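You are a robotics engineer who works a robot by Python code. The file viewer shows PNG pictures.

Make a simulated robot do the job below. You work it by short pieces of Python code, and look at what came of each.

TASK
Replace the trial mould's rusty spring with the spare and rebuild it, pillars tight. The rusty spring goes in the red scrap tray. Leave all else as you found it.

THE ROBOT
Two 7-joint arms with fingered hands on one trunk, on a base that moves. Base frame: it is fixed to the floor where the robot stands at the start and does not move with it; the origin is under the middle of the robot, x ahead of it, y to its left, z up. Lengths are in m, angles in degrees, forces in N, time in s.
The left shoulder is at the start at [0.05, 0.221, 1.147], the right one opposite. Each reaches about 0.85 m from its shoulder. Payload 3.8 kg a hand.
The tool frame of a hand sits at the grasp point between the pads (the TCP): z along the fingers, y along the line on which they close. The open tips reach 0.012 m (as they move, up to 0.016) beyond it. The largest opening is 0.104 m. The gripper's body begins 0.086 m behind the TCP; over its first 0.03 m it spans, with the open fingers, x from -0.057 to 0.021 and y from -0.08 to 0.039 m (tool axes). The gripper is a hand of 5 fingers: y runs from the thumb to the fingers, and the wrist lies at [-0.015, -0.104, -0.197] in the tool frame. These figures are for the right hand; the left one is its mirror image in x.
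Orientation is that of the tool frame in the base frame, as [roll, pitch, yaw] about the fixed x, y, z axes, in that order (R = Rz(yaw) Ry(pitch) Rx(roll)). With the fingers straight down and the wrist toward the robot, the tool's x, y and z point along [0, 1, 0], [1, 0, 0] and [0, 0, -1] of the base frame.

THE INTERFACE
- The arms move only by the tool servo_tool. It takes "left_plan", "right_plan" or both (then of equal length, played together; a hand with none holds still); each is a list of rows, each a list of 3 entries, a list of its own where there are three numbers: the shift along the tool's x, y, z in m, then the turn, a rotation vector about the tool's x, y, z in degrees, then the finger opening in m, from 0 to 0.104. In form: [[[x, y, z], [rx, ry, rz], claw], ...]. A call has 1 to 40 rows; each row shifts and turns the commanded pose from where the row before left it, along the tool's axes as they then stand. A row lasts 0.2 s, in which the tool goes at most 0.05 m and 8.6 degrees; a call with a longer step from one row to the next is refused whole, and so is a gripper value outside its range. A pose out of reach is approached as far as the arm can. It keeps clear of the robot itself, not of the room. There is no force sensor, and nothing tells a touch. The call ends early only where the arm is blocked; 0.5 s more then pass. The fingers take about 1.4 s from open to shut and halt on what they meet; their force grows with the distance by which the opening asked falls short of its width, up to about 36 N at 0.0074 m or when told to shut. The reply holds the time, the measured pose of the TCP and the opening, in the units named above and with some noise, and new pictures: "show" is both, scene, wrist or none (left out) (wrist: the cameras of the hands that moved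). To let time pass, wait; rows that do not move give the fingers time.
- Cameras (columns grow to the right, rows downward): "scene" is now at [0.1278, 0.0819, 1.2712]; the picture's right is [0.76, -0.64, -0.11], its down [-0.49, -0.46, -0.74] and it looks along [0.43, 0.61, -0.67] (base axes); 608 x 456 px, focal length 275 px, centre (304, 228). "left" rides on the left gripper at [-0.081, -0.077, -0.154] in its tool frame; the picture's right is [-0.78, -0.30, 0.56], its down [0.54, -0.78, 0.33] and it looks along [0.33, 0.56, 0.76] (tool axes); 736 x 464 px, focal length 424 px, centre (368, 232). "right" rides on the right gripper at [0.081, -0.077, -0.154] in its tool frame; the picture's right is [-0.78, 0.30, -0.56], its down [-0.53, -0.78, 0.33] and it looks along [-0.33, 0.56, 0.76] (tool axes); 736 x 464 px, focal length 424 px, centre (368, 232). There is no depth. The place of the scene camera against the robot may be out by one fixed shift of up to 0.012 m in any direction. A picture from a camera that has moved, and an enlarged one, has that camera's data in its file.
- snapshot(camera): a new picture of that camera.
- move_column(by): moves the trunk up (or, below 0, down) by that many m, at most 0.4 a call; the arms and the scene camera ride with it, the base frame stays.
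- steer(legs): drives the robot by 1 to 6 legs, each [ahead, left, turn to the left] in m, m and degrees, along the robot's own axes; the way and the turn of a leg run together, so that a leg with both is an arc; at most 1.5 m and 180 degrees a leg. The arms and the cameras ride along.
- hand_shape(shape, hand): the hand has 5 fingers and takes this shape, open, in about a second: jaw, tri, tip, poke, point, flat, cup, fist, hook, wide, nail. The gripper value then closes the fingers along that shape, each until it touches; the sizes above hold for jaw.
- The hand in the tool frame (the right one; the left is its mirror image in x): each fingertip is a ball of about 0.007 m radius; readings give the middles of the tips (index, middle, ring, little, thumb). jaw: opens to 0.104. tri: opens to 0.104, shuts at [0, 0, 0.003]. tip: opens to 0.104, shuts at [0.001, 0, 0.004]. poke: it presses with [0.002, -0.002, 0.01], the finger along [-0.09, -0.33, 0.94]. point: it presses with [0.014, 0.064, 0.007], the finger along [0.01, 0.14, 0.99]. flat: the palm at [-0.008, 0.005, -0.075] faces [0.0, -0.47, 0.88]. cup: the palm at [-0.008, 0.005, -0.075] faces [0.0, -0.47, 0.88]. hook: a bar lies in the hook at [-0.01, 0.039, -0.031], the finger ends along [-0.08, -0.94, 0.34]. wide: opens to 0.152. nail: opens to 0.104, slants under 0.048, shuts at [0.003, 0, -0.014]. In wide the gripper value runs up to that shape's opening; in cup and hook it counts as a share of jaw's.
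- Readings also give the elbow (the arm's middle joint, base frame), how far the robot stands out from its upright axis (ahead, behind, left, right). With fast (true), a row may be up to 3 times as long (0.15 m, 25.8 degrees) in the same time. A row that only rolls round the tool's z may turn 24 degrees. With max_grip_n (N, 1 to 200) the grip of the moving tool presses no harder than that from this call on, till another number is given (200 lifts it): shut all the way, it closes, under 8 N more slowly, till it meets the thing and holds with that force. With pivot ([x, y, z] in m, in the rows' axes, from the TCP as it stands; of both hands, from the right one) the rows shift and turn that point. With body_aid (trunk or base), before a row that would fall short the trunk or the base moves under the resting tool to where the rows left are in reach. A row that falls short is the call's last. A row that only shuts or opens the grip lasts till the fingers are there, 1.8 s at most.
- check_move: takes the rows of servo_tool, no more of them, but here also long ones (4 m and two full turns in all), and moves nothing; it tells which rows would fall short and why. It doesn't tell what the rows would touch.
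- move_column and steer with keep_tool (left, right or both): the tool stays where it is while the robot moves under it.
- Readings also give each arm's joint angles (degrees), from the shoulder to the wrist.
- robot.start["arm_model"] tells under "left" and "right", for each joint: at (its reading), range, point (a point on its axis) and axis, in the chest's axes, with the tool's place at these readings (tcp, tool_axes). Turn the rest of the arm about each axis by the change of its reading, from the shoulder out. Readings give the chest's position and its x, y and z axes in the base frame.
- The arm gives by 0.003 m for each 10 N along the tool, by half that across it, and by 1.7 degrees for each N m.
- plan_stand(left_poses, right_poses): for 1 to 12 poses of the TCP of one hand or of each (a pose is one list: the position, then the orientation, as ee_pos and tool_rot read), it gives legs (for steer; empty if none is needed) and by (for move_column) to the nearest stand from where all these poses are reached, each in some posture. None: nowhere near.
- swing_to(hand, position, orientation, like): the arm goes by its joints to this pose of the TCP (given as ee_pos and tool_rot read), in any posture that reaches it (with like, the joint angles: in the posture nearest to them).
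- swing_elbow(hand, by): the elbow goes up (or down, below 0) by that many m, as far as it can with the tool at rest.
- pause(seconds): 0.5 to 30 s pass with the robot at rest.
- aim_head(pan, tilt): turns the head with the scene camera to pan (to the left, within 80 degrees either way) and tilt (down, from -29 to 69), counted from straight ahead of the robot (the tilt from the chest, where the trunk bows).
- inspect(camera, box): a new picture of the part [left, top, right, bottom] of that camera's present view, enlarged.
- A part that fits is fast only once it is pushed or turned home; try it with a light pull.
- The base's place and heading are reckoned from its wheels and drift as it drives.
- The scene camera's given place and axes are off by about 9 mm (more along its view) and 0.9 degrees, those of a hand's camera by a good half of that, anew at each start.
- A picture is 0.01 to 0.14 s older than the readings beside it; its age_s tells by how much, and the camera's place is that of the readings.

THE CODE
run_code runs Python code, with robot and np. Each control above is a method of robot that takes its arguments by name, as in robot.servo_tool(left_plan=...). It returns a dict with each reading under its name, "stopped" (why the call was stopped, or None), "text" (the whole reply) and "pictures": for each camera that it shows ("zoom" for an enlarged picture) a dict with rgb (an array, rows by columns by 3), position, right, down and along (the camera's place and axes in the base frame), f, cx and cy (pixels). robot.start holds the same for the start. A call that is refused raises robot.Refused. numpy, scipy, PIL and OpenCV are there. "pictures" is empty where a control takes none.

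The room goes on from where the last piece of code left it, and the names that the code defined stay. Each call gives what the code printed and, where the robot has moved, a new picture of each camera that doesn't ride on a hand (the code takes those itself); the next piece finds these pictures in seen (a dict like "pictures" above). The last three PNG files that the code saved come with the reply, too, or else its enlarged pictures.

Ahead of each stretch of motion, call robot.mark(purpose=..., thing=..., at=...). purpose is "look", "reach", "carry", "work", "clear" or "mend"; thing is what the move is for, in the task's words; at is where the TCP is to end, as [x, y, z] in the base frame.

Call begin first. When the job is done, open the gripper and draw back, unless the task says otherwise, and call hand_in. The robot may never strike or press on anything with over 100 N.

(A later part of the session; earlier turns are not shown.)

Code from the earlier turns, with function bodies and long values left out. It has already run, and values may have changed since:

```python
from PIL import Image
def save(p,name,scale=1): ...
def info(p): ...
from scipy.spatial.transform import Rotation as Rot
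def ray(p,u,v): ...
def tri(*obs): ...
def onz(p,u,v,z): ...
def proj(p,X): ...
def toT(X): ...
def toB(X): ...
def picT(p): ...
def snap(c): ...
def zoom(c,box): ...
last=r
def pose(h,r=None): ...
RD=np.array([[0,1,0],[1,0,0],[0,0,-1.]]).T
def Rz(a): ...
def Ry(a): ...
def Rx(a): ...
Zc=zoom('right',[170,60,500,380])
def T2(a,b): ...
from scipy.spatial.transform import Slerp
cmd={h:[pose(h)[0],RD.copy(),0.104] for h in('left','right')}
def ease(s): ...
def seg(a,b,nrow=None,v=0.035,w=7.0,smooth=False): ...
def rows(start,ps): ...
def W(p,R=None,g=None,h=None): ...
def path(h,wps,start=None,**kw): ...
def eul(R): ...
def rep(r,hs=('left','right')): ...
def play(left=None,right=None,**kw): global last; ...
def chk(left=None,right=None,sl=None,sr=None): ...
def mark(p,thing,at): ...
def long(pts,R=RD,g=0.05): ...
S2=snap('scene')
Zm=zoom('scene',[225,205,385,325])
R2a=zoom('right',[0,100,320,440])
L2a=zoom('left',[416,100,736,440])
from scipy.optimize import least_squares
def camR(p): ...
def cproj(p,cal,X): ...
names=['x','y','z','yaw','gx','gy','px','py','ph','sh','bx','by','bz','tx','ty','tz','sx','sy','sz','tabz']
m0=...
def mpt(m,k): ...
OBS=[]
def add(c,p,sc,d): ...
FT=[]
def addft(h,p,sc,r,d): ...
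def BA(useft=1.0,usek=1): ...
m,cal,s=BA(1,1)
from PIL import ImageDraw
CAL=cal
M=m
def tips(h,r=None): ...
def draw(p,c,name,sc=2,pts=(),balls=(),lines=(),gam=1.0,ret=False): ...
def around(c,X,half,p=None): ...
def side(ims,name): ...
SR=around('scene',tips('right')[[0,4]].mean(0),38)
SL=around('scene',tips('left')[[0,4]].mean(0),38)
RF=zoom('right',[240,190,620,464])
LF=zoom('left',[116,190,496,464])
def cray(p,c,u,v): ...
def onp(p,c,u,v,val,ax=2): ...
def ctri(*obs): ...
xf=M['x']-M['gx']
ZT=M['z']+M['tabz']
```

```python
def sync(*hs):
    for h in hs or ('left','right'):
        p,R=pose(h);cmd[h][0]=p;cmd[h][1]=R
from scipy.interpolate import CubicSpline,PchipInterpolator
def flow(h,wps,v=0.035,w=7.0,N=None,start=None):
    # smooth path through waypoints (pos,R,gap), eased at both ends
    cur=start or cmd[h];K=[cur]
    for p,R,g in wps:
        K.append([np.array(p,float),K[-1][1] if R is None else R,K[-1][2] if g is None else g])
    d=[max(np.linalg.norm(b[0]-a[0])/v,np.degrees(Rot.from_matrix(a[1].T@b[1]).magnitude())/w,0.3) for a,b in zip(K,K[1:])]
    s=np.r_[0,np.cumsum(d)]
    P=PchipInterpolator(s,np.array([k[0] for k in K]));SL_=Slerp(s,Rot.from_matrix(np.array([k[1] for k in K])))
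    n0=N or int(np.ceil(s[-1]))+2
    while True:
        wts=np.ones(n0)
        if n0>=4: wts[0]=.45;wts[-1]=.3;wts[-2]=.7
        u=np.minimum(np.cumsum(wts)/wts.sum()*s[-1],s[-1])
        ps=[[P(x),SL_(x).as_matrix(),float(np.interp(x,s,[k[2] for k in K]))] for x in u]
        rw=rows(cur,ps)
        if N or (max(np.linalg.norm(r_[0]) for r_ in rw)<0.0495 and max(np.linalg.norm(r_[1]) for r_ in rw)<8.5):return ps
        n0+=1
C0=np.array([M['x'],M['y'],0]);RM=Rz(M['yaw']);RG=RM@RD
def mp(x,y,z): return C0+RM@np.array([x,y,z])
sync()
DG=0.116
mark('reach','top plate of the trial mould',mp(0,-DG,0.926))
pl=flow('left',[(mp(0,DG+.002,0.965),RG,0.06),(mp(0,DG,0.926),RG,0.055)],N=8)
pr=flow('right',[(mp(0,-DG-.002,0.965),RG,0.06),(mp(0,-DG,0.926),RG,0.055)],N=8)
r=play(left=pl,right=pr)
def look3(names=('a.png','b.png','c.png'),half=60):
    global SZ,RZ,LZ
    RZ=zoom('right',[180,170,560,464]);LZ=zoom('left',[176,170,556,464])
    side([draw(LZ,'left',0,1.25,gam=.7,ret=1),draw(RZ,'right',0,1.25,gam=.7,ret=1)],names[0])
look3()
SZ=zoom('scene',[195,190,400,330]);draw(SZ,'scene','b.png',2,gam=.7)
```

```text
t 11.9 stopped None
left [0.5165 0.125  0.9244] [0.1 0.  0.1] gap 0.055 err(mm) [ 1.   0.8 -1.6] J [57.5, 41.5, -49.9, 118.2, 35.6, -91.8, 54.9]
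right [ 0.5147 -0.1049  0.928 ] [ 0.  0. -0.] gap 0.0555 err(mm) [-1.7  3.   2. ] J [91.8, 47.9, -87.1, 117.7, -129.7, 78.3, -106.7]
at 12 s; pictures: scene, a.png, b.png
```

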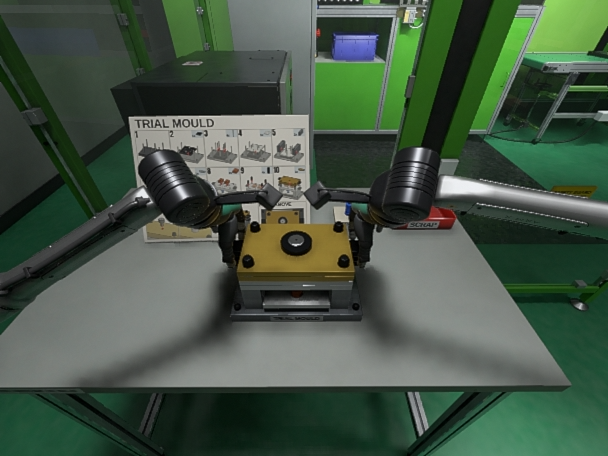

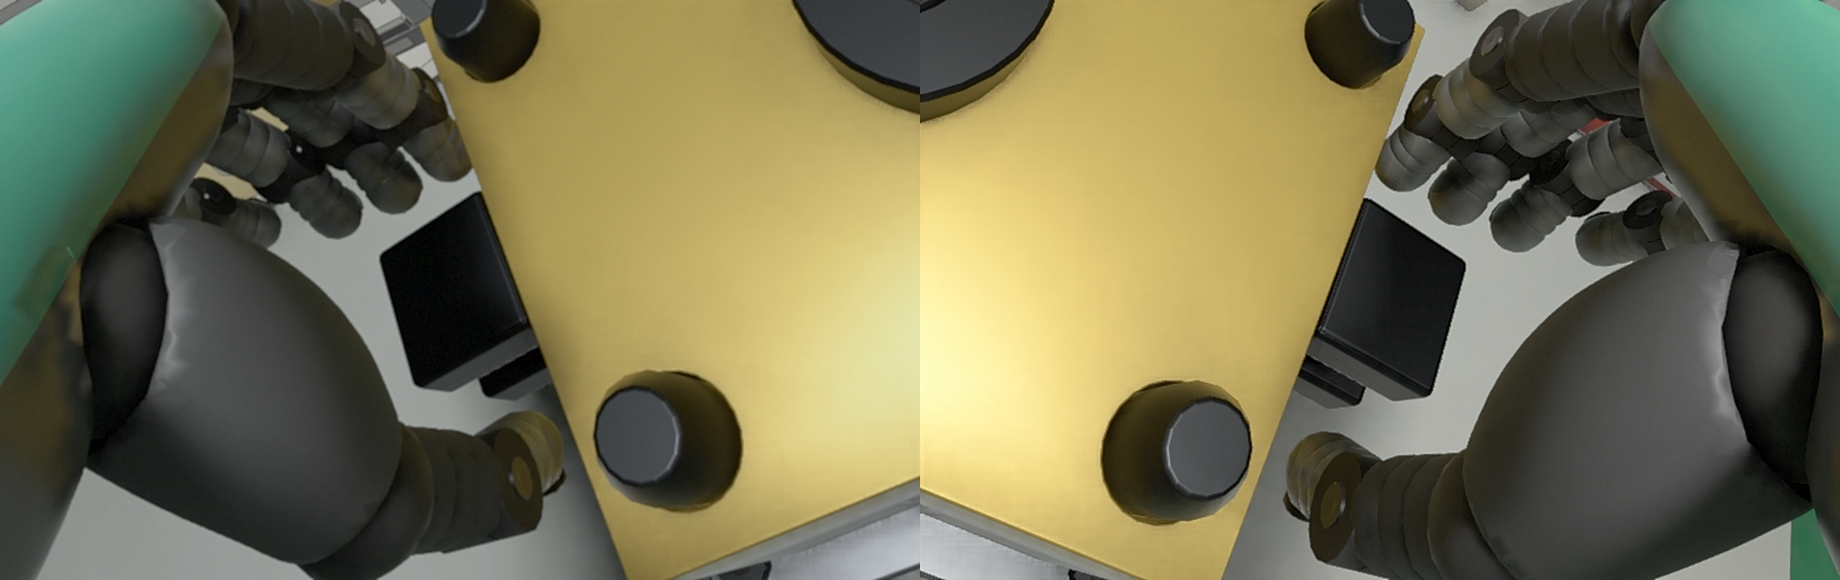

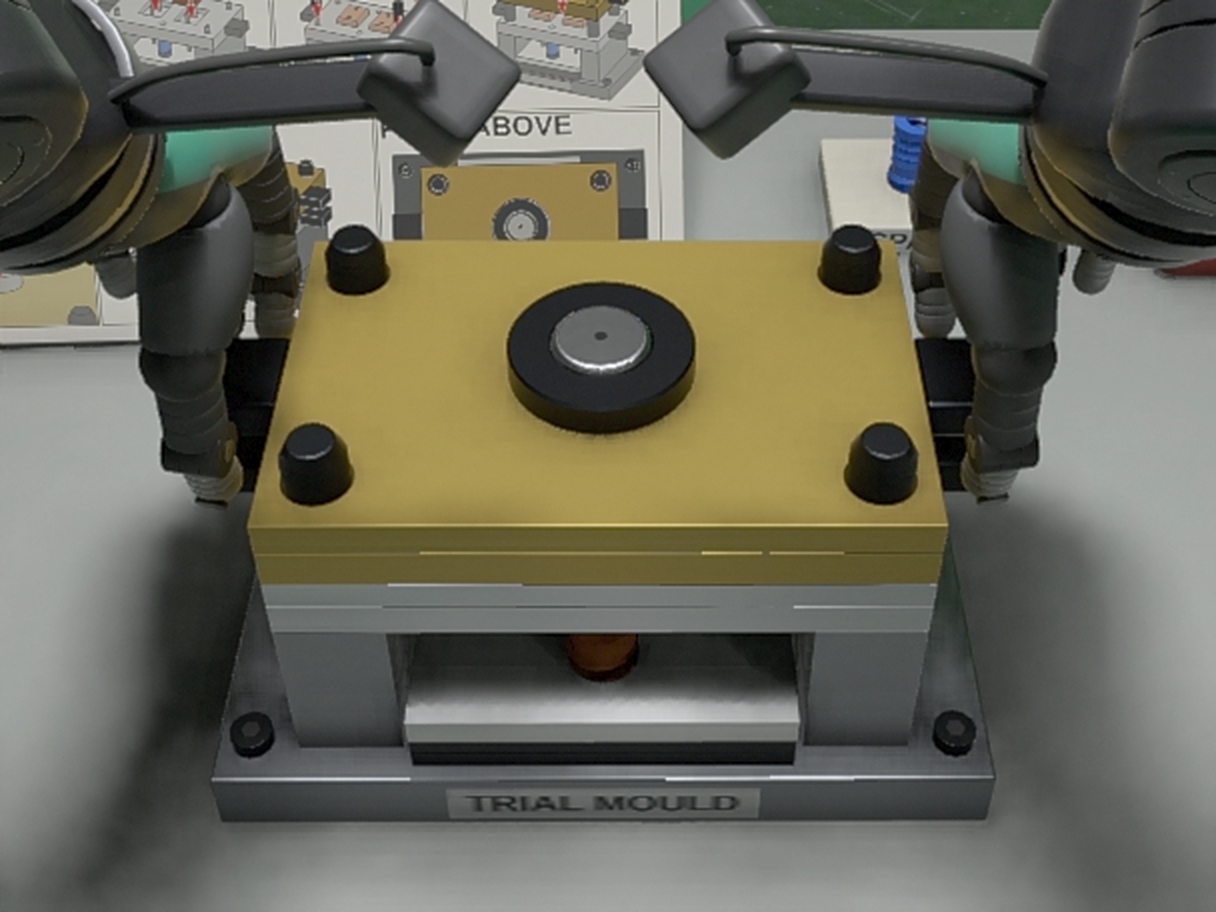

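```python
def shiftfit(p,c,prs,sc=1,off=0):
    # returns true-minus-reported shift of the camera
    def f(d):
        return np.concatenate([cproj(p,CAL[c],np.array(X)-d)-np.array([(u-off)/sc,v/sc]) for X,(u,v) in prs])
    s=least_squares(f,np.zeros(3),x_scale=0.001);return np.round(s.x*1000,1),np.round(s.fun,1)
print(shiftfit(LZ,'left',[(mpt(M,'pFL'),(637,436)),(mpt(M,'pBL'),(457,14)),(mpt(M,'tBL'),(379,258)),(mpt(M,'tFL'),(417,386)),(mpt(M,'gBL'),(421,25))],1.25))
print(shiftfit(RZ,'right',[(mpt(M,'pFR'),(1208,447)),(mpt(M,'pBR'),(1388,18)),(mpt(M,'tBR'),(1467,264)),(mpt(M,'tFR'),(1432,396)),(mpt(M,'gBR'),(1424,29))],1.25,920))
print(shiftfit(SZ,'scene',[(mpt(M,'gFL'),(248,526)),(mpt(M,'gFR'),(947,525)),(mpt(M,'gBL'),(315,241)),(mpt(M,'gBR'),(895,241)),(mpt(M,'bFL'),(212,779)),(mpt(M,'bFR'),(996,777))],2))
print(last['text'])
print(info(SZ),info(Zm))
```

```text
(array([ 0.3, -0.5,  1.4]), array([-0.6,  0.2,  2. , -2. ,  0.5, -0.3, -1.4,  0.1, -0.1,  2.1]))
(array([ 1., -1.,  0.]), array([ 0.8,  0.9, -0.3, -2.1, -0.5,  0.2, -1.2, -0.9,  0.9,  1.8]))
(array([-0.3,  0.1, -0.1]), array([ 0.4,  0. ,  0.7, -0.1,  0.7,  0.2, -0.7,  0. , -1. ,  0. , -0.2, -0.1]))
time_s: 11.9
left_ee_pos: [0.4089, 0.5721, 0.9244]
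left_tool_rot: [-180.0, -0.1, 114.6]
left_finger_gap: 0.055
left_shape: jaw
left_fingertips: [[-0.0059, 0.0347, 0.0046], [0.0107, 0.035, 0.0037], [0.0268, 0.035, 0.0], [0.043, 0.0374, -0.0117], [-0.0005, -0.035, 0.0029]]
left_joint angles: [57.5, 41.5, -49.9, 118.2, 35.6, -91.8, 54.9]
left_elbow: [0.0455, 0.7067, 1.0118]
right_ee_pos: [0.5025, 0.3622, 0.928]
right_tool_rot: [180.0, 0.0, 114.5]
right_finger_gap: 0.0555
right_shape: jaw
right_fingertips: [[0.0055, 0.0359, 0.0039], [-0.011, 0.0349, 0.0046], [-0.0274, 0.0357, 0.0], [-0.0431, 0.0371, -0.0129], [0.0002, -0.0355, 0.0032]]
right_joint angles: [91.8, 47.9, -87.1, 117.7, -129.7, 78.3, -106.7]
right_elbow: [0.4074, -0.0247, 1.1223]
left joints allow a turn about the tool's z of: [210.0, -120.0]
right joints allow a turn about the tool's z of: [310.0, -40.0]
trunk travel left (down, up): [-0.225, 0.231]
robot x, y, heading: [-0.0093, 0.2442, 24.5]
stands out: [0.583, 0.358, 0.473, 0.48]
chest position: [0.0034, 0.2488, 1.1528]
chest axes: [[0.9002, 0.4121, -0.1405], [-0.4162, 0.9093, 0.0], [0.1278, 0.0585, 0.9901]]
head pan, tilt: [-0.1, 32.1]
{'position': [0.172, -0.0005, 1.2747], 'right': [0.0002, -1.0, 0.0002], 'down': [-0.6445, -0.0003, -0.7646], 'along': [0.7646, 0.0, -0.6445], 'f': 814.9, 'cx': 323.3, 'cy': 133.1, 'age_s': 0.046} {'position': [0.1724, -0.0005, 1.2732], 'right': [0.0002, -1.0, 0.0003], 'down': [-0.6456, -0.0003, -0.7637], 'along': [0.7637, 0.0, -0.6456], 'f': 1044.1, 'cx': 300.2, 'cy': 87.4, 'age_s': 0.043}
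at 12 s; pictures: none, as the robot has not moved
```

```python
def rel(h,d,g=None,N=1,start=None,R=None):
    s=start or cmd[h];return seg(s,[s[0]+np.array(d,float),s[1] if R is None else R,s[2] if g is None else g],nrow=N)
def chain(h,*steps):
    ps=[];cur=cmd[h]
    for st in steps:
        ps+=rel(h,*st,start=cur);cur=ps[-1]
    return ps
mark('reach','top plate of the trial mould',mp(0,-DG,0.926))
r=play(left=chain('left',((-0.001,0,0),0.044,1),((0,0,0),0.0,1)),right=chain('right',((0.0007,-0.0015,-0.0015),0.044,1),((0,0,0),0.0,1)))
print(r['left_fingertips'],r['right_fingertips'])
G0={h:[x.copy() if hasattr(x,'copy') else x for x in cmd[h]] for h in cmd};G0m={h:pose(h) for h in cmd}
GL0=snap('left');GR0=snap('right')
look3(('a.png',))
mark('carry','top plate of the trial mould',mp(0,-DG,0.941))
r=play(left=rel('left',(0,0,0.015),N=4),right=rel('right',(0,0,0.015),N=4))
print(r['left_fingertips'],r['right_fingertips'])
look3(('b.png',))
SZ=zoom('scene',[195,190,400,330]);draw(SZ,'scene','c.png',2,gam=.7)
```

```text
t 14.0 stopped None
left [0.515  0.1247 0.9242] [ 0.1 -0.1  0.2] gap 0.0212 err(mm) [ 0.5  0.5 -1.8] J [57.2, 41.8, -49.9, 118.6, 35.4, -91.9, 55.1]
right [ 0.5151 -0.1074  0.9272] [-0.  -0.1  0. ] gap 0.0209 err(mm) [-2.   2.   2.7] J [91.7, 48.1, -87.1, 117.8, -130.0, 78.2, -106.6]
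[[-0.0099, 0.02, 0.0039], [0.0097, 0.0216, 0.0034], [0.0267, 0.0137, -0.0001], [0.0418, 0.0166, -0.012], [-0.0019, -0.0204, 0.0034]] [[0.0082, 0.0194, 0.0048], [-0.0104, 0.0209, 0.0041], [-0.028, 0.0128, 0.0001], [-0.0435, 0.0144, -0.012], [0.0006, -0.0199, 0.0018]]
t 15.3 stopped None
left [0.5165 0.1222 0.9335] [0.1 0.3 0. ] gap 0.016 err(mm) [ 2.  -1.9 -7.5] J [58.5, 41.1, -49.1, 118.6, 36.8, -93.4, 54.6]
right [ 0.5168 -0.106   0.9372] [-0.1  0.   0.6] gap 0.0143 err(mm) [-0.3  3.3 -2.3] J [92.7, 48.2, -86.3, 117.9, -128.4, 78.8, -107.8]
[[-0.0055, 0.018, 0.0041], [0.0114, 0.0191, 0.005], [0.0269, 0.0094, 0.0], [0.0424, 0.0132, -0.0124], [0.0002, -0.0188, 0.0025]] [[0.0062, 0.0178, 0.0054], [-0.0103, 0.0181, 0.0048], [-0.027, 0.009, -0.0005], [-0.0434, 0.0122, -0.0125], [0.0008, -0.0189, 0.002]]
at 15 s; pictures: scene, a.png, b.png, c.png
```

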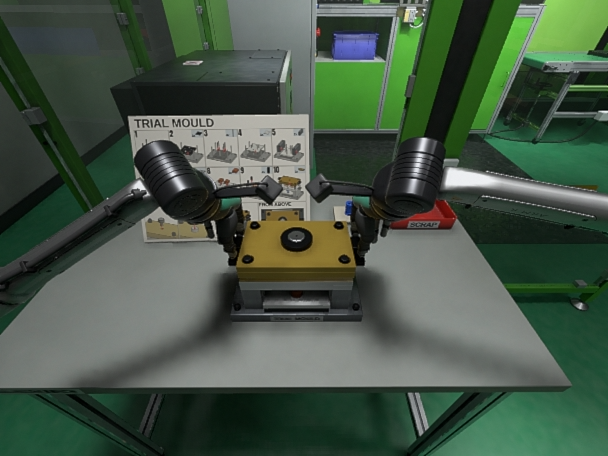

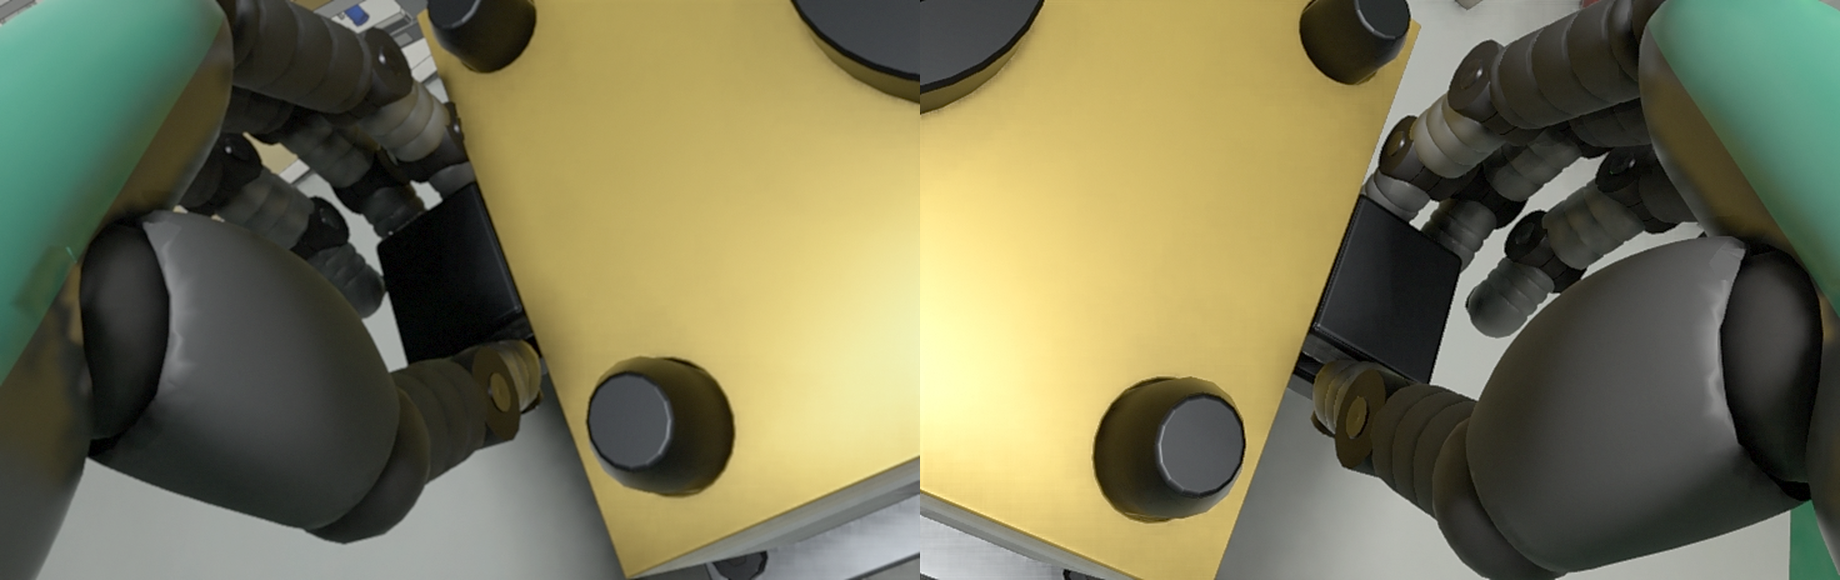

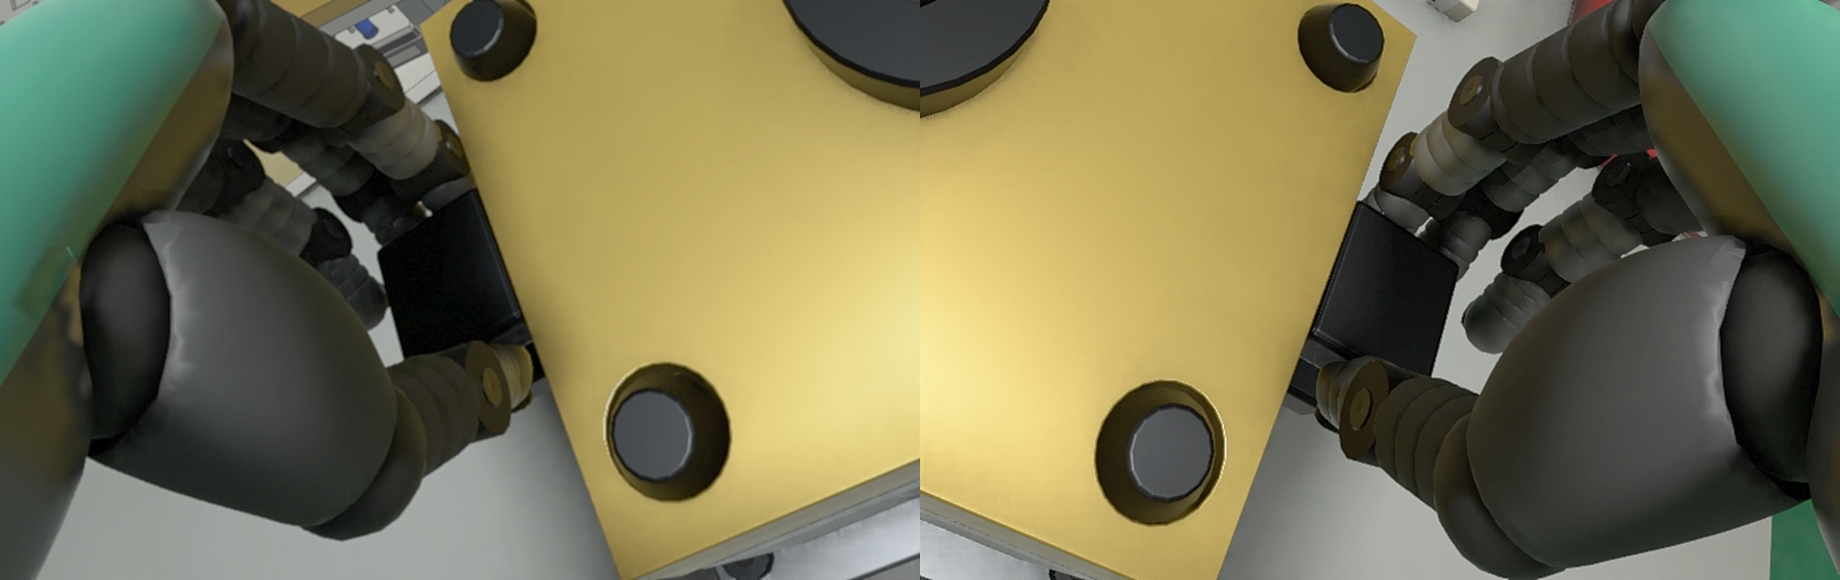

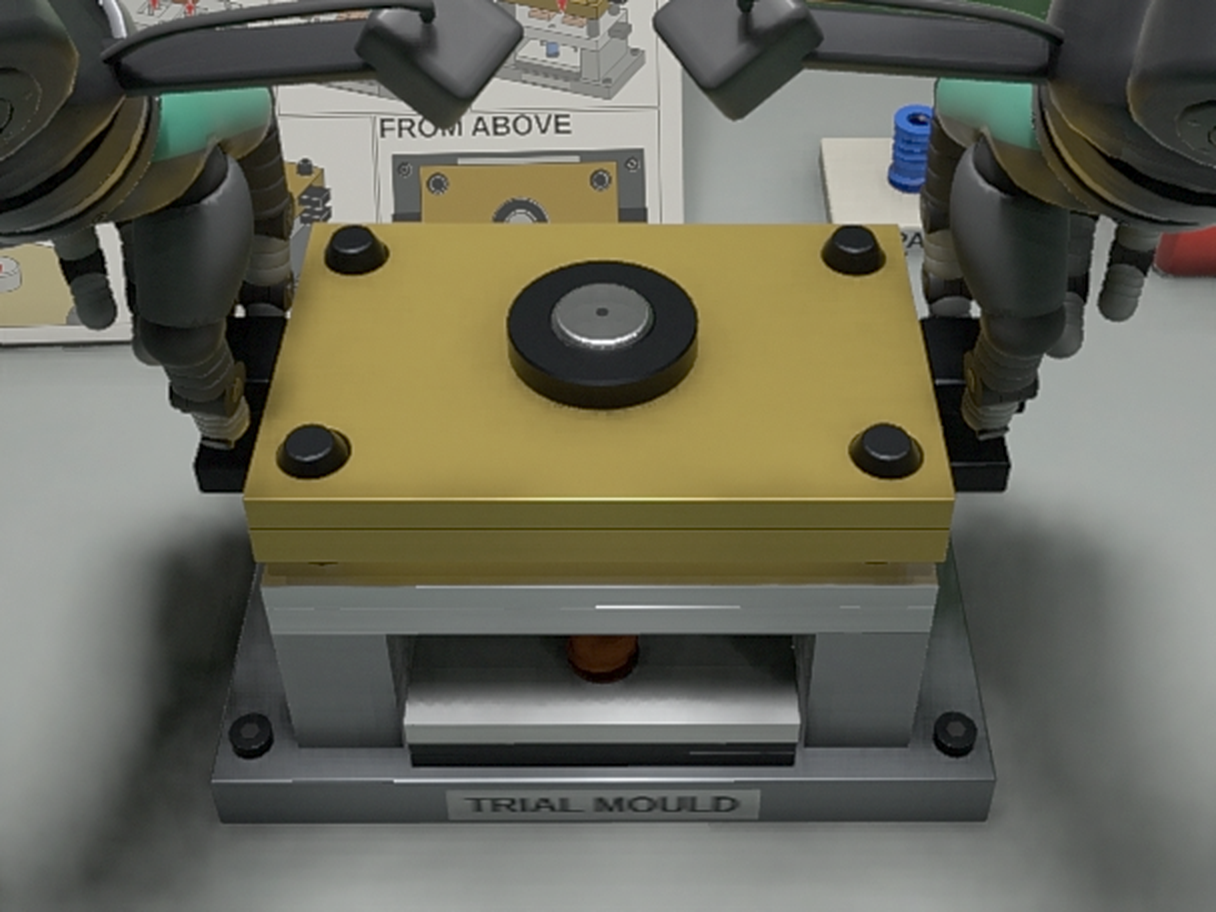

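```python
def both(wps,**kw):
    # same relative waypoints for both hands
    out={}
    for h in('left','right'):
        out[h]=flow(h,[(cmd[h][0]+np.array(d,float),None,None) for d in wps],**kw)
    return out
mark('carry','top plate of the trial mould',cmd['right'][0]+[0,0,0.052])
r=play(**both([(0,0,0.052)],N=7))
print(r['left_fingertips'],r['right_fingertips'])
look3(('b.png',))
SZ=zoom('scene',[195,170,400,330]);draw(SZ,'scene','c.png',2,gam=.7)
```

```text
t 17.1 stopped None
left [0.5166 0.124  0.9874] [-0.   0.2  0. ] gap 0.016 err(mm) [ 2.1 -0.1 -5.6] J [64.1, 39.1, -45.6, 118.2, 41.5, -99.9, 53.0]
right [ 0.5177 -0.1067  0.9925] [-0.1  0.   0.6] gap 0.0146 err(mm) [0.6 2.7 1. ] J [97.5, 47.6, -81.9, 117.2, -121.4, 83.5, -110.9]
[[-0.0055, 0.018, 0.0041], [0.0096, 0.0188, 0.005], [0.0269, 0.0094, 0.0], [0.0424, 0.0132, -0.0124], [0.0002, -0.0188, 0.0025]] [[0.0057, 0.0174, 0.0054], [-0.0091, 0.0183, 0.0044], [-0.027, 0.009, -0.0005], [-0.0427, 0.0115, -0.0126], [0.0014, -0.0184, 0.0022]]
at 17 s; pictures: scene, b.png, c.png
```

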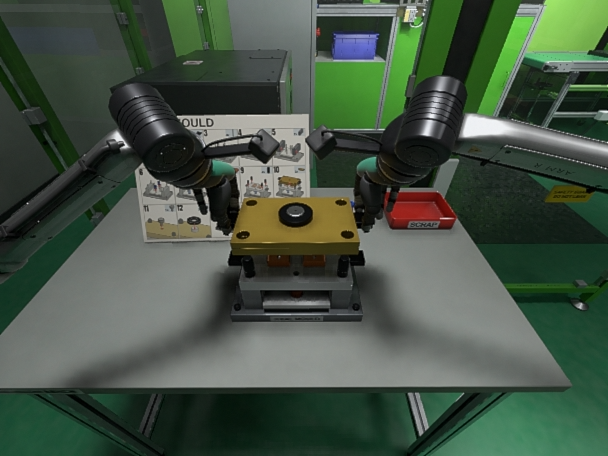

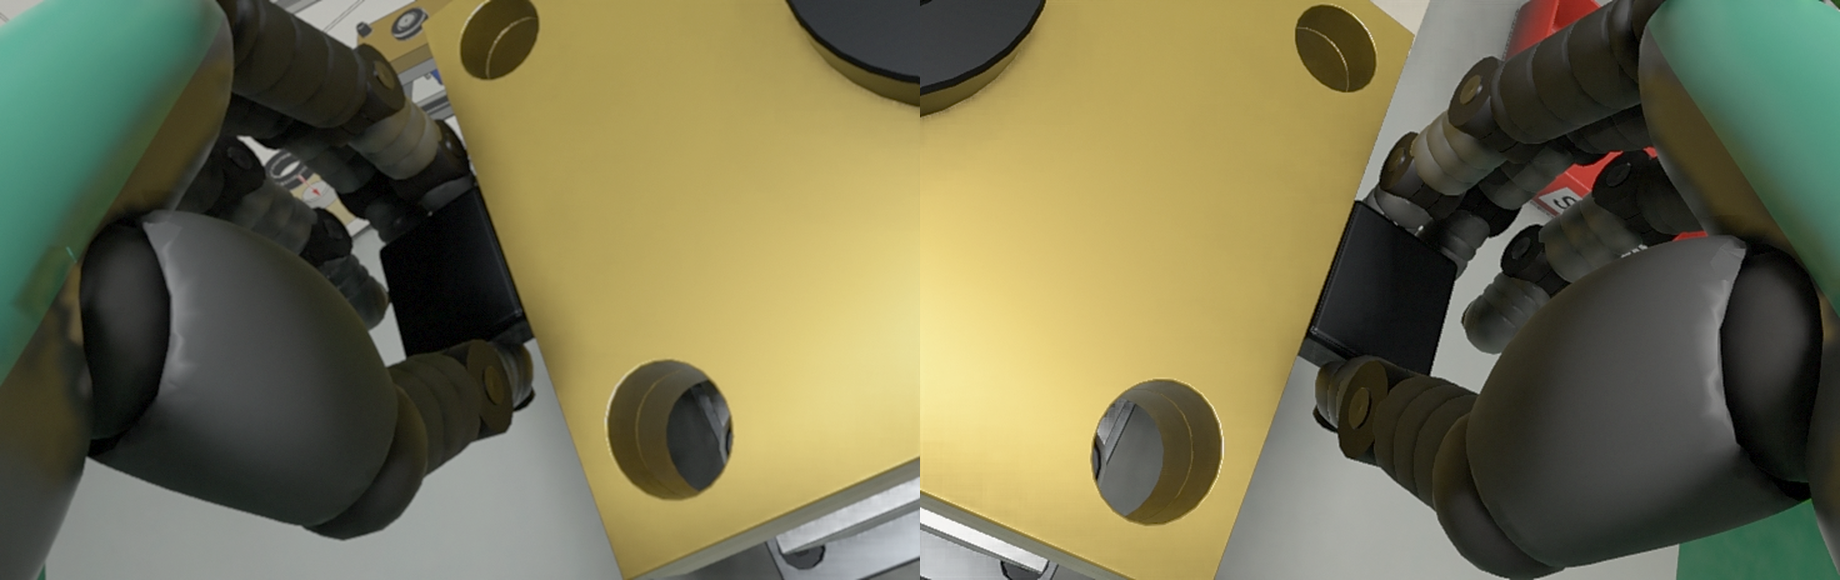

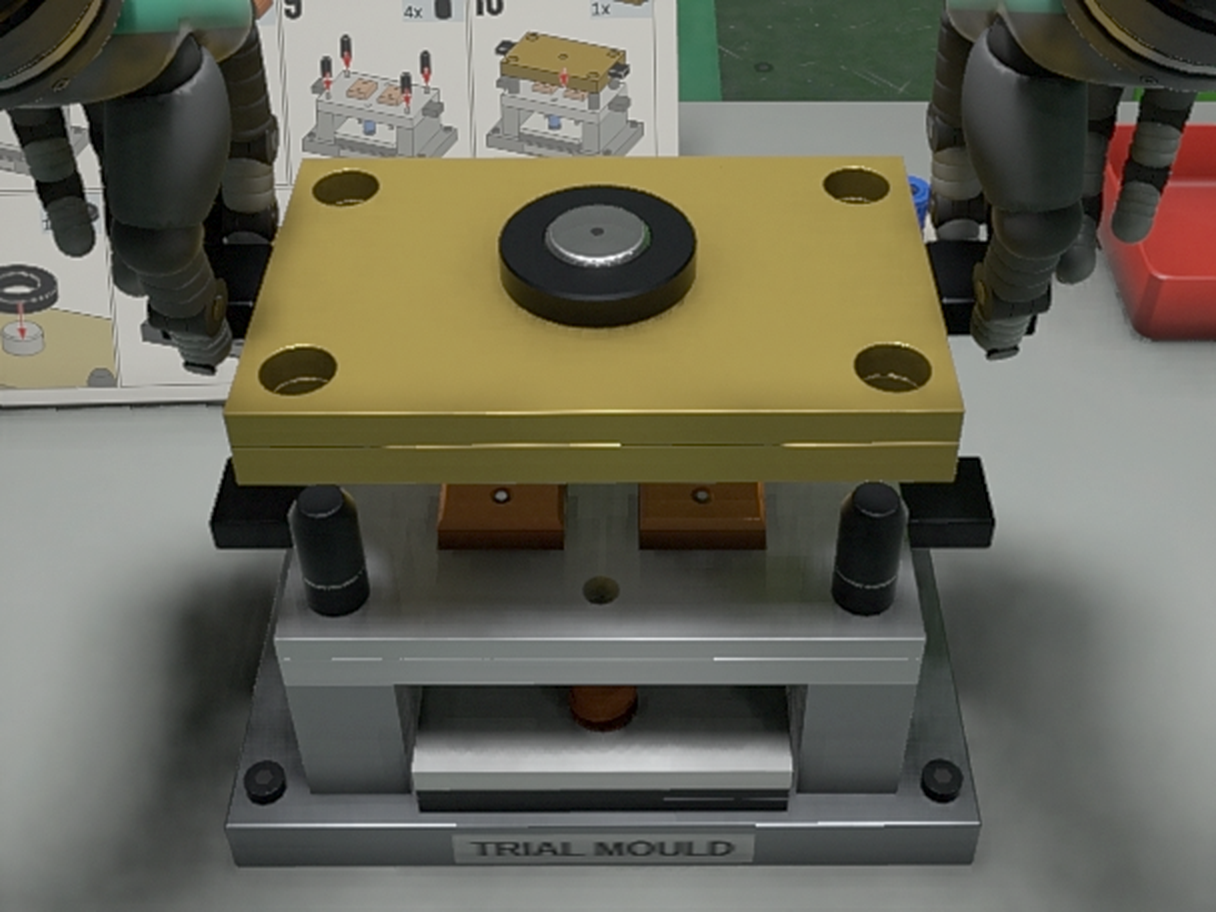

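```python
G1={h:[x.copy() if hasattr(x,'copy') else x for x in cmd[h]] for h in cmd};G1m={h:pose(h) for h in cmd};GL1,GR1,GS1=LZ,RZ,SZ
mark('carry','top plate of the trial mould',cmd['right'][0]+[0,0.33,-0.1735])
b=both([(0,0.15,0.004),(0,0.28,0.0),(0,0.33,-0.06),(0,0.33,-0.155)],v=0.03)
for h in b: b[h]+=rel(h,(0,0,-0.0185),N=4,start=b[h][-1])
print(len(b['left']))
c_=chk(**b)
if 'every row is in reach' in c_['text']:
    r=play(**b)
    look3(('b.png',))
    SZ=zoom('scene',[0,220,260,400]);draw(SZ,'scene','c.png',2,gam=.7)
```

```text
22
every row is in reach
left fingertips at the last pose, as now bent (base frame): [[0.291, 0.872, 0.812], [0.285, 0.887, 0.811], [0.27, 0.899, 0.815], [0.266, 0.914, 0.827], [0.255, 0.862, 0.813]]
right fingertips at the last pose, as now bent (base frame): [[0.38, 0.673, 0.814], [0.388, 0.659, 0.814], [0.387, 0.64, 0.819], [0.395, 0.626, 0.831], [0.35, 0.654, 0.817]]
t 22.0 stopped None
left [0.5175 0.4542 0.8175] [ 0.  -0.5 -0.4] gap 0.0156 err(mm) [ 3.  0. -2.] J [25.7, 80.9, -32.5, 96.8, 68.6, -40.3, 17.4]
right [0.5151 0.2248 0.8223] [ 0.1 -0.4  0.5] gap 0.0151 err(mm) [-2.   4.2  4.3] J [82.8, -18.5, -96.0, 57.0, -139.5, 75.0, -95.1]
at 22 s; pictures: scene, b.png, c.png
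```

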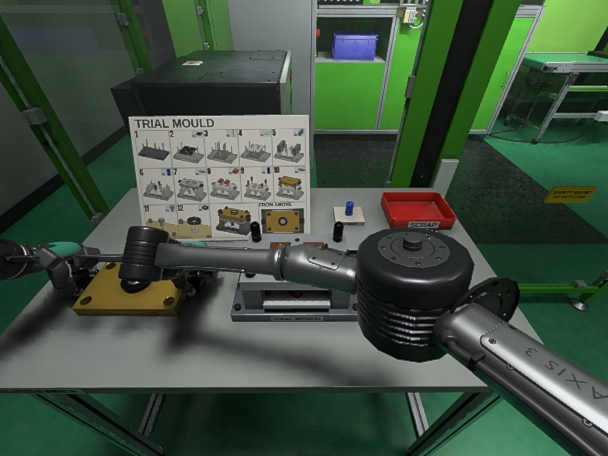

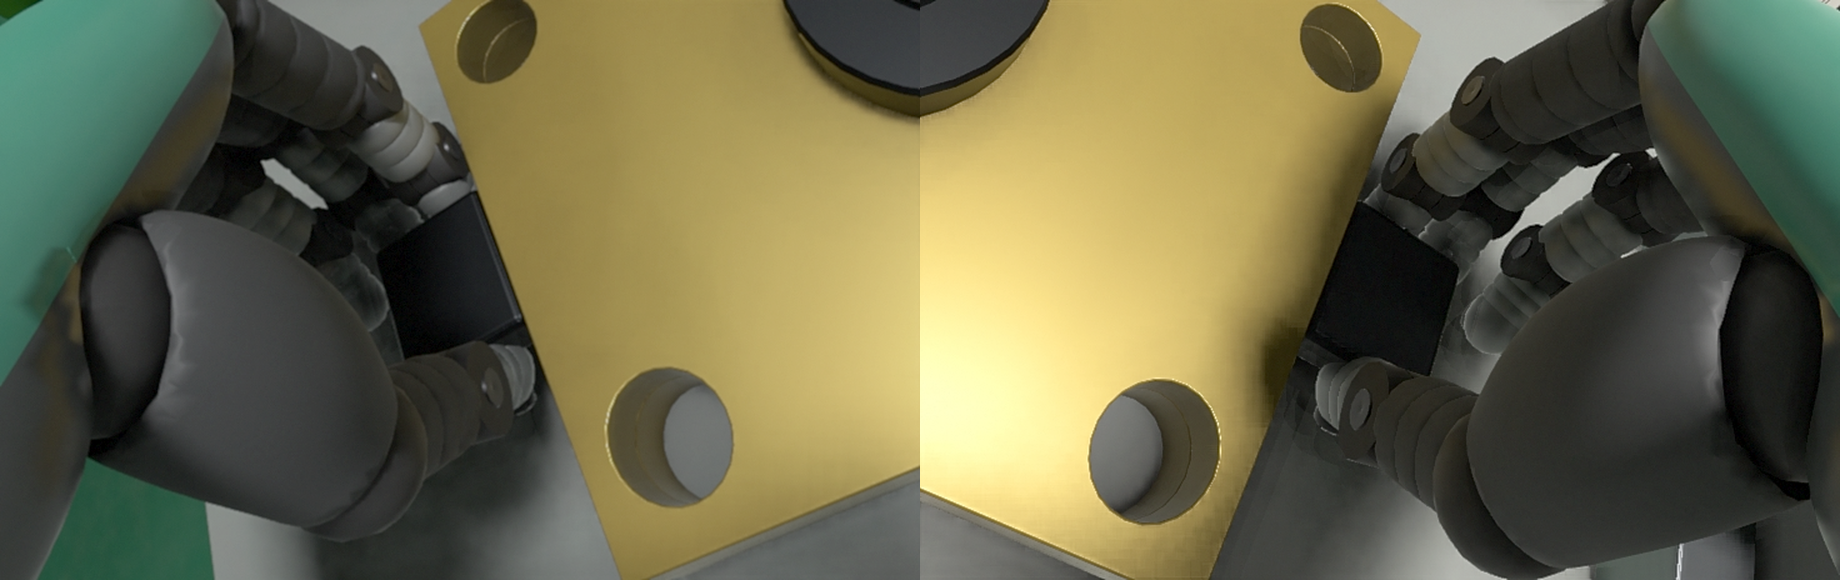

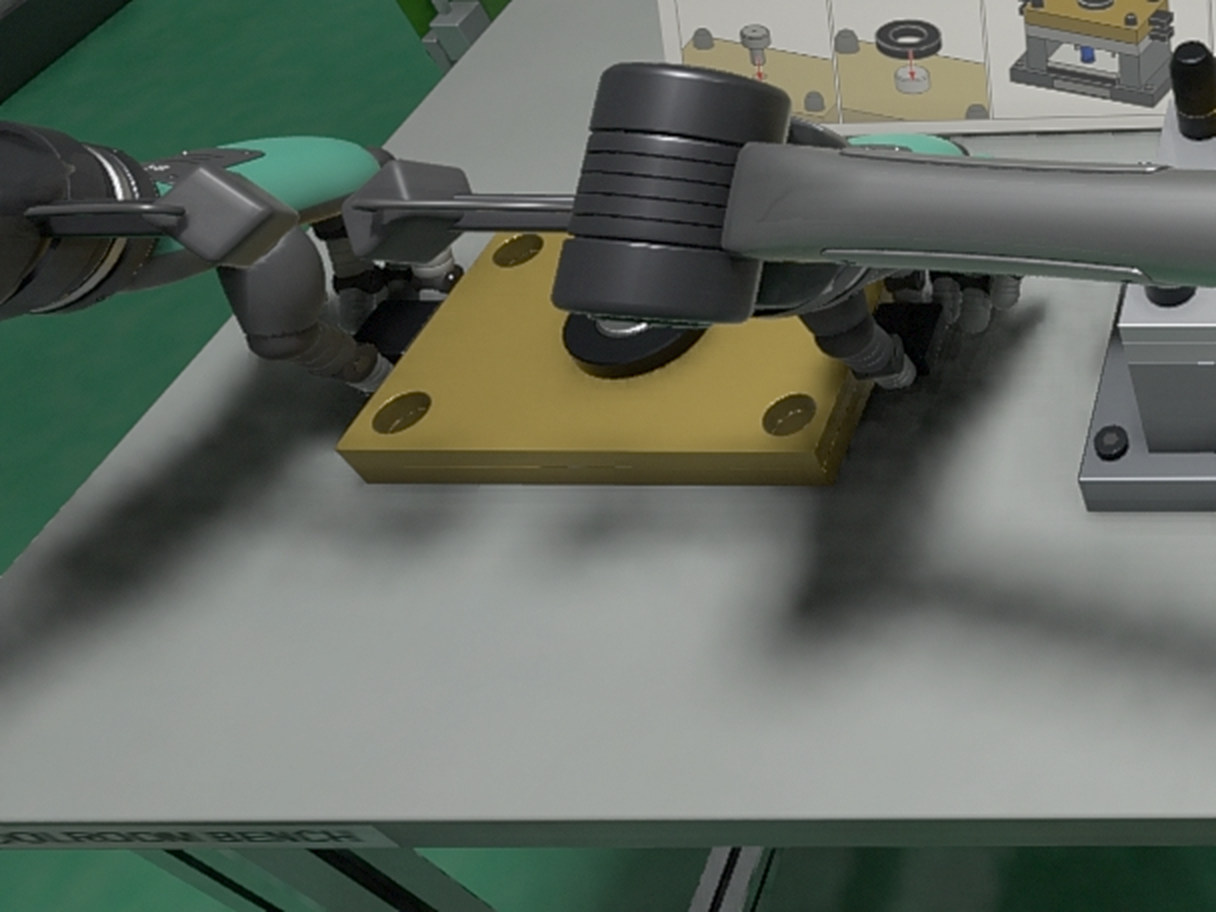

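```python
def cp(c): return [c[0].copy(),c[1].copy(),c[2]]
G2={h:cp(cmd[h]) for h in cmd};G2m={h:pose(h) for h in cmd}
mark('clear','top plate of the trial mould',cmd['right'][0]+[0,0,0.16])
b={}
for h in cmd:
    b[h]=rel(h,(0,0,0),0.055,1)
    b[h]+=flow(h,[(cmd[h][0]+[0,0,0.06],None,0.06),(cmd[h][0]+[-0.02,-0.03 if h=='right' else -0.04,0.17],None,0.06)],start=b[h][-1],N=6)
r=play(**b)
r=robot.hand_shape(shape='tri',hand='right');last=r;print(r['text'])
```

```text
t 25.0 stopped None
left [0.4953 0.4155 0.985 ] [-0.   0.   0.1] gap 0.0586 err(mm) [ 0.8  1.4 -4.5] J [34.4, 93.6, -22.3, 111.3, 80.5, -58.0, 23.6]
right [0.4963 0.1924 0.9874] [-0.  -0.2  0.4] gap 0.0582 err(mm) [-0.8  1.8 -0.6] J [101.8, -8.9, -87.1, 76.5, -124.0, 89.6, -95.7]
time_s: 25.9
left_ee_pos: [0.2691, 0.8281, 0.9845]
left_tool_rot: [180.0, 0.0, 114.6]
left_finger_gap: 0.0586
left_shape: jaw
left_fingertips: [[-0.0053, 0.0368, 0.0046], [0.0114, 0.0368, 0.0036], [0.0276, 0.038, 0.0009], [0.0421, 0.0387, -0.0117], [0.0004, -0.0376, 0.0025]]
left_joint angles: [34.4, 93.5, -22.3, 111.1, 80.6, -58.0, 23.4]
left_elbow: [-0.1548, 0.7394, 1.1623]
right_ee_pos: [0.3624, 0.6254, 0.9873]
right_tool_rot: [179.9, 0.1, 114.9]
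right_finger_gap: 0.0964
right_shape: tri
right_fingertips: [[0.0089, 0.0569, 0.0035], [-0.009, 0.0597, 0.0041], [-0.0261, -0.0085, -0.0526], [-0.0372, -0.0085, -0.0566], [-0.0004, -0.0595, 0.0022]]
right_joint angles: [101.8, -9.0, -87.0, 76.3, -124.0, 89.7, -95.8]
right_elbow: [0.3556, 0.2517, 1.1667]
trunk travel left (down, up): [-0.225, 0.231]
robot x, y, heading: [-0.0093, 0.2442, 24.5]
stands out: [0.571, 0.358, 0.576, 0.335]
chest position: [0.0031, 0.2489, 1.1519]
chest axes: [[0.9001, 0.412, -0.1417], [-0.4162, 0.9093, -0.0002], [0.1288, 0.0591, 0.9899]]
head pan, tilt: [-0.1, 32.1]
at 26 s; pictures: scene
```

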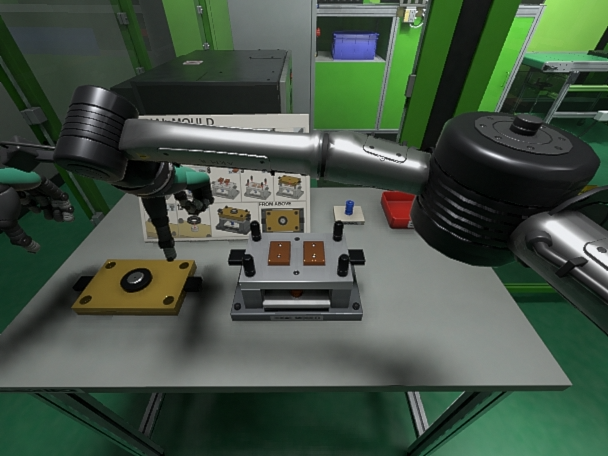

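```python
cmd['right'][2]=0.104
SO=zoom('scene',[222,210,372,325]);
PIL_={k:mpt(M,'p'+k) for k in('FR','BR','FL','BL')};print(PIL_)
draw(SO,'scene','a.png',2.5,gam=.7,pts=list(PIL_.values()))
ZC=0.9047
def Rw(a): return Rz(a)@RG   # a>0: counter-clockwise from above (loosens)
def short(r): return '\n'.join(l for l in r['text'].split('\n') if 'fingertips' not in l)
def chk(left=None,right=None,q=False):
    a={}
    if left and right:
        N=max(len(left),len(right));left=left+[left[-1]]*(N-len(left));right=right+[right[-1]]*(N-len(right))
    if left:a['left_plan']=rows(cmd['left'],left)
    if right:a['right_plan']=rows(cmd['right'],right)
    r=robot.check_move(**a)
    if not q:print(short(r))
    return 'every row is in reach' in r['text'],r
for k in('FR','BR'):
    p=PIL_[k].copy();p[2]=0.93
    for sg in(1,-1):
        ps=[[p+[0,0,.06],Rw(0),.04],[p,Rw(0),.04]]+[[p,Rw(sg*a),.04] for a in range(15,331,15)]
        print(k,sg);ok,r=chk(right=ps)
print(r.keys())
```

```text
{'FR': array([ 0.4708, -0.0736,  0.9463]), 'BR': array([ 0.5617, -0.0732,  0.9463]), 'FL': array([0.4702, 0.0895, 0.9463]), 'BL': array([0.5611, 0.0899, 0.9463])}
FR 1
right hand would fall short: row 6, 7, 8, 9, 10, 11, 12, 13, 14, 15, 16, 17, 18 (row 6: joint 7 at its end (1 is at the shoulder); short by 0.001 m and 3.0 degrees; another posture of the arm reaches the last pose; with body_aid the robot looks for a place from which the rows are in reach)
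FR -1
right hand would fall short: row 23, 24 (row 23: joint 3, 7 at its end (1 is at the shoulder); short by 0.001 m and 12.0 degrees; another posture of the arm reaches the last pose; with body_aid the robot looks for a place from which the rows are in reach)
BR 1
right hand would fall short: row 6, 7, 8, 9, 10, 11, 12, 13, 14, 15, 16, 17 (row 6: joint 7 at its end (1 is at the shoulder); short by 0.001 m and 13.0 degrees; another posture of the arm reaches the last pose; with body_aid the robot looks for a place from which the rows are in reach)
BR -1
right hand would fall short: row 12, 13, 14, 15, 16, 24 (row 12: joint 3, 6 at its end (1 is at the shoulder); short by 0.003 m and 7.0 degrees; another posture of the arm reaches the last pose; with body_aid the robot looks for a place from which the rows are in reach)
dict_keys(['stopped', 'text', 'right hand would fall short', 'right fingertips at the last pose, as now bent (base frame)', 'pictures'])
at 29 s; pictures: scene, a.png
```

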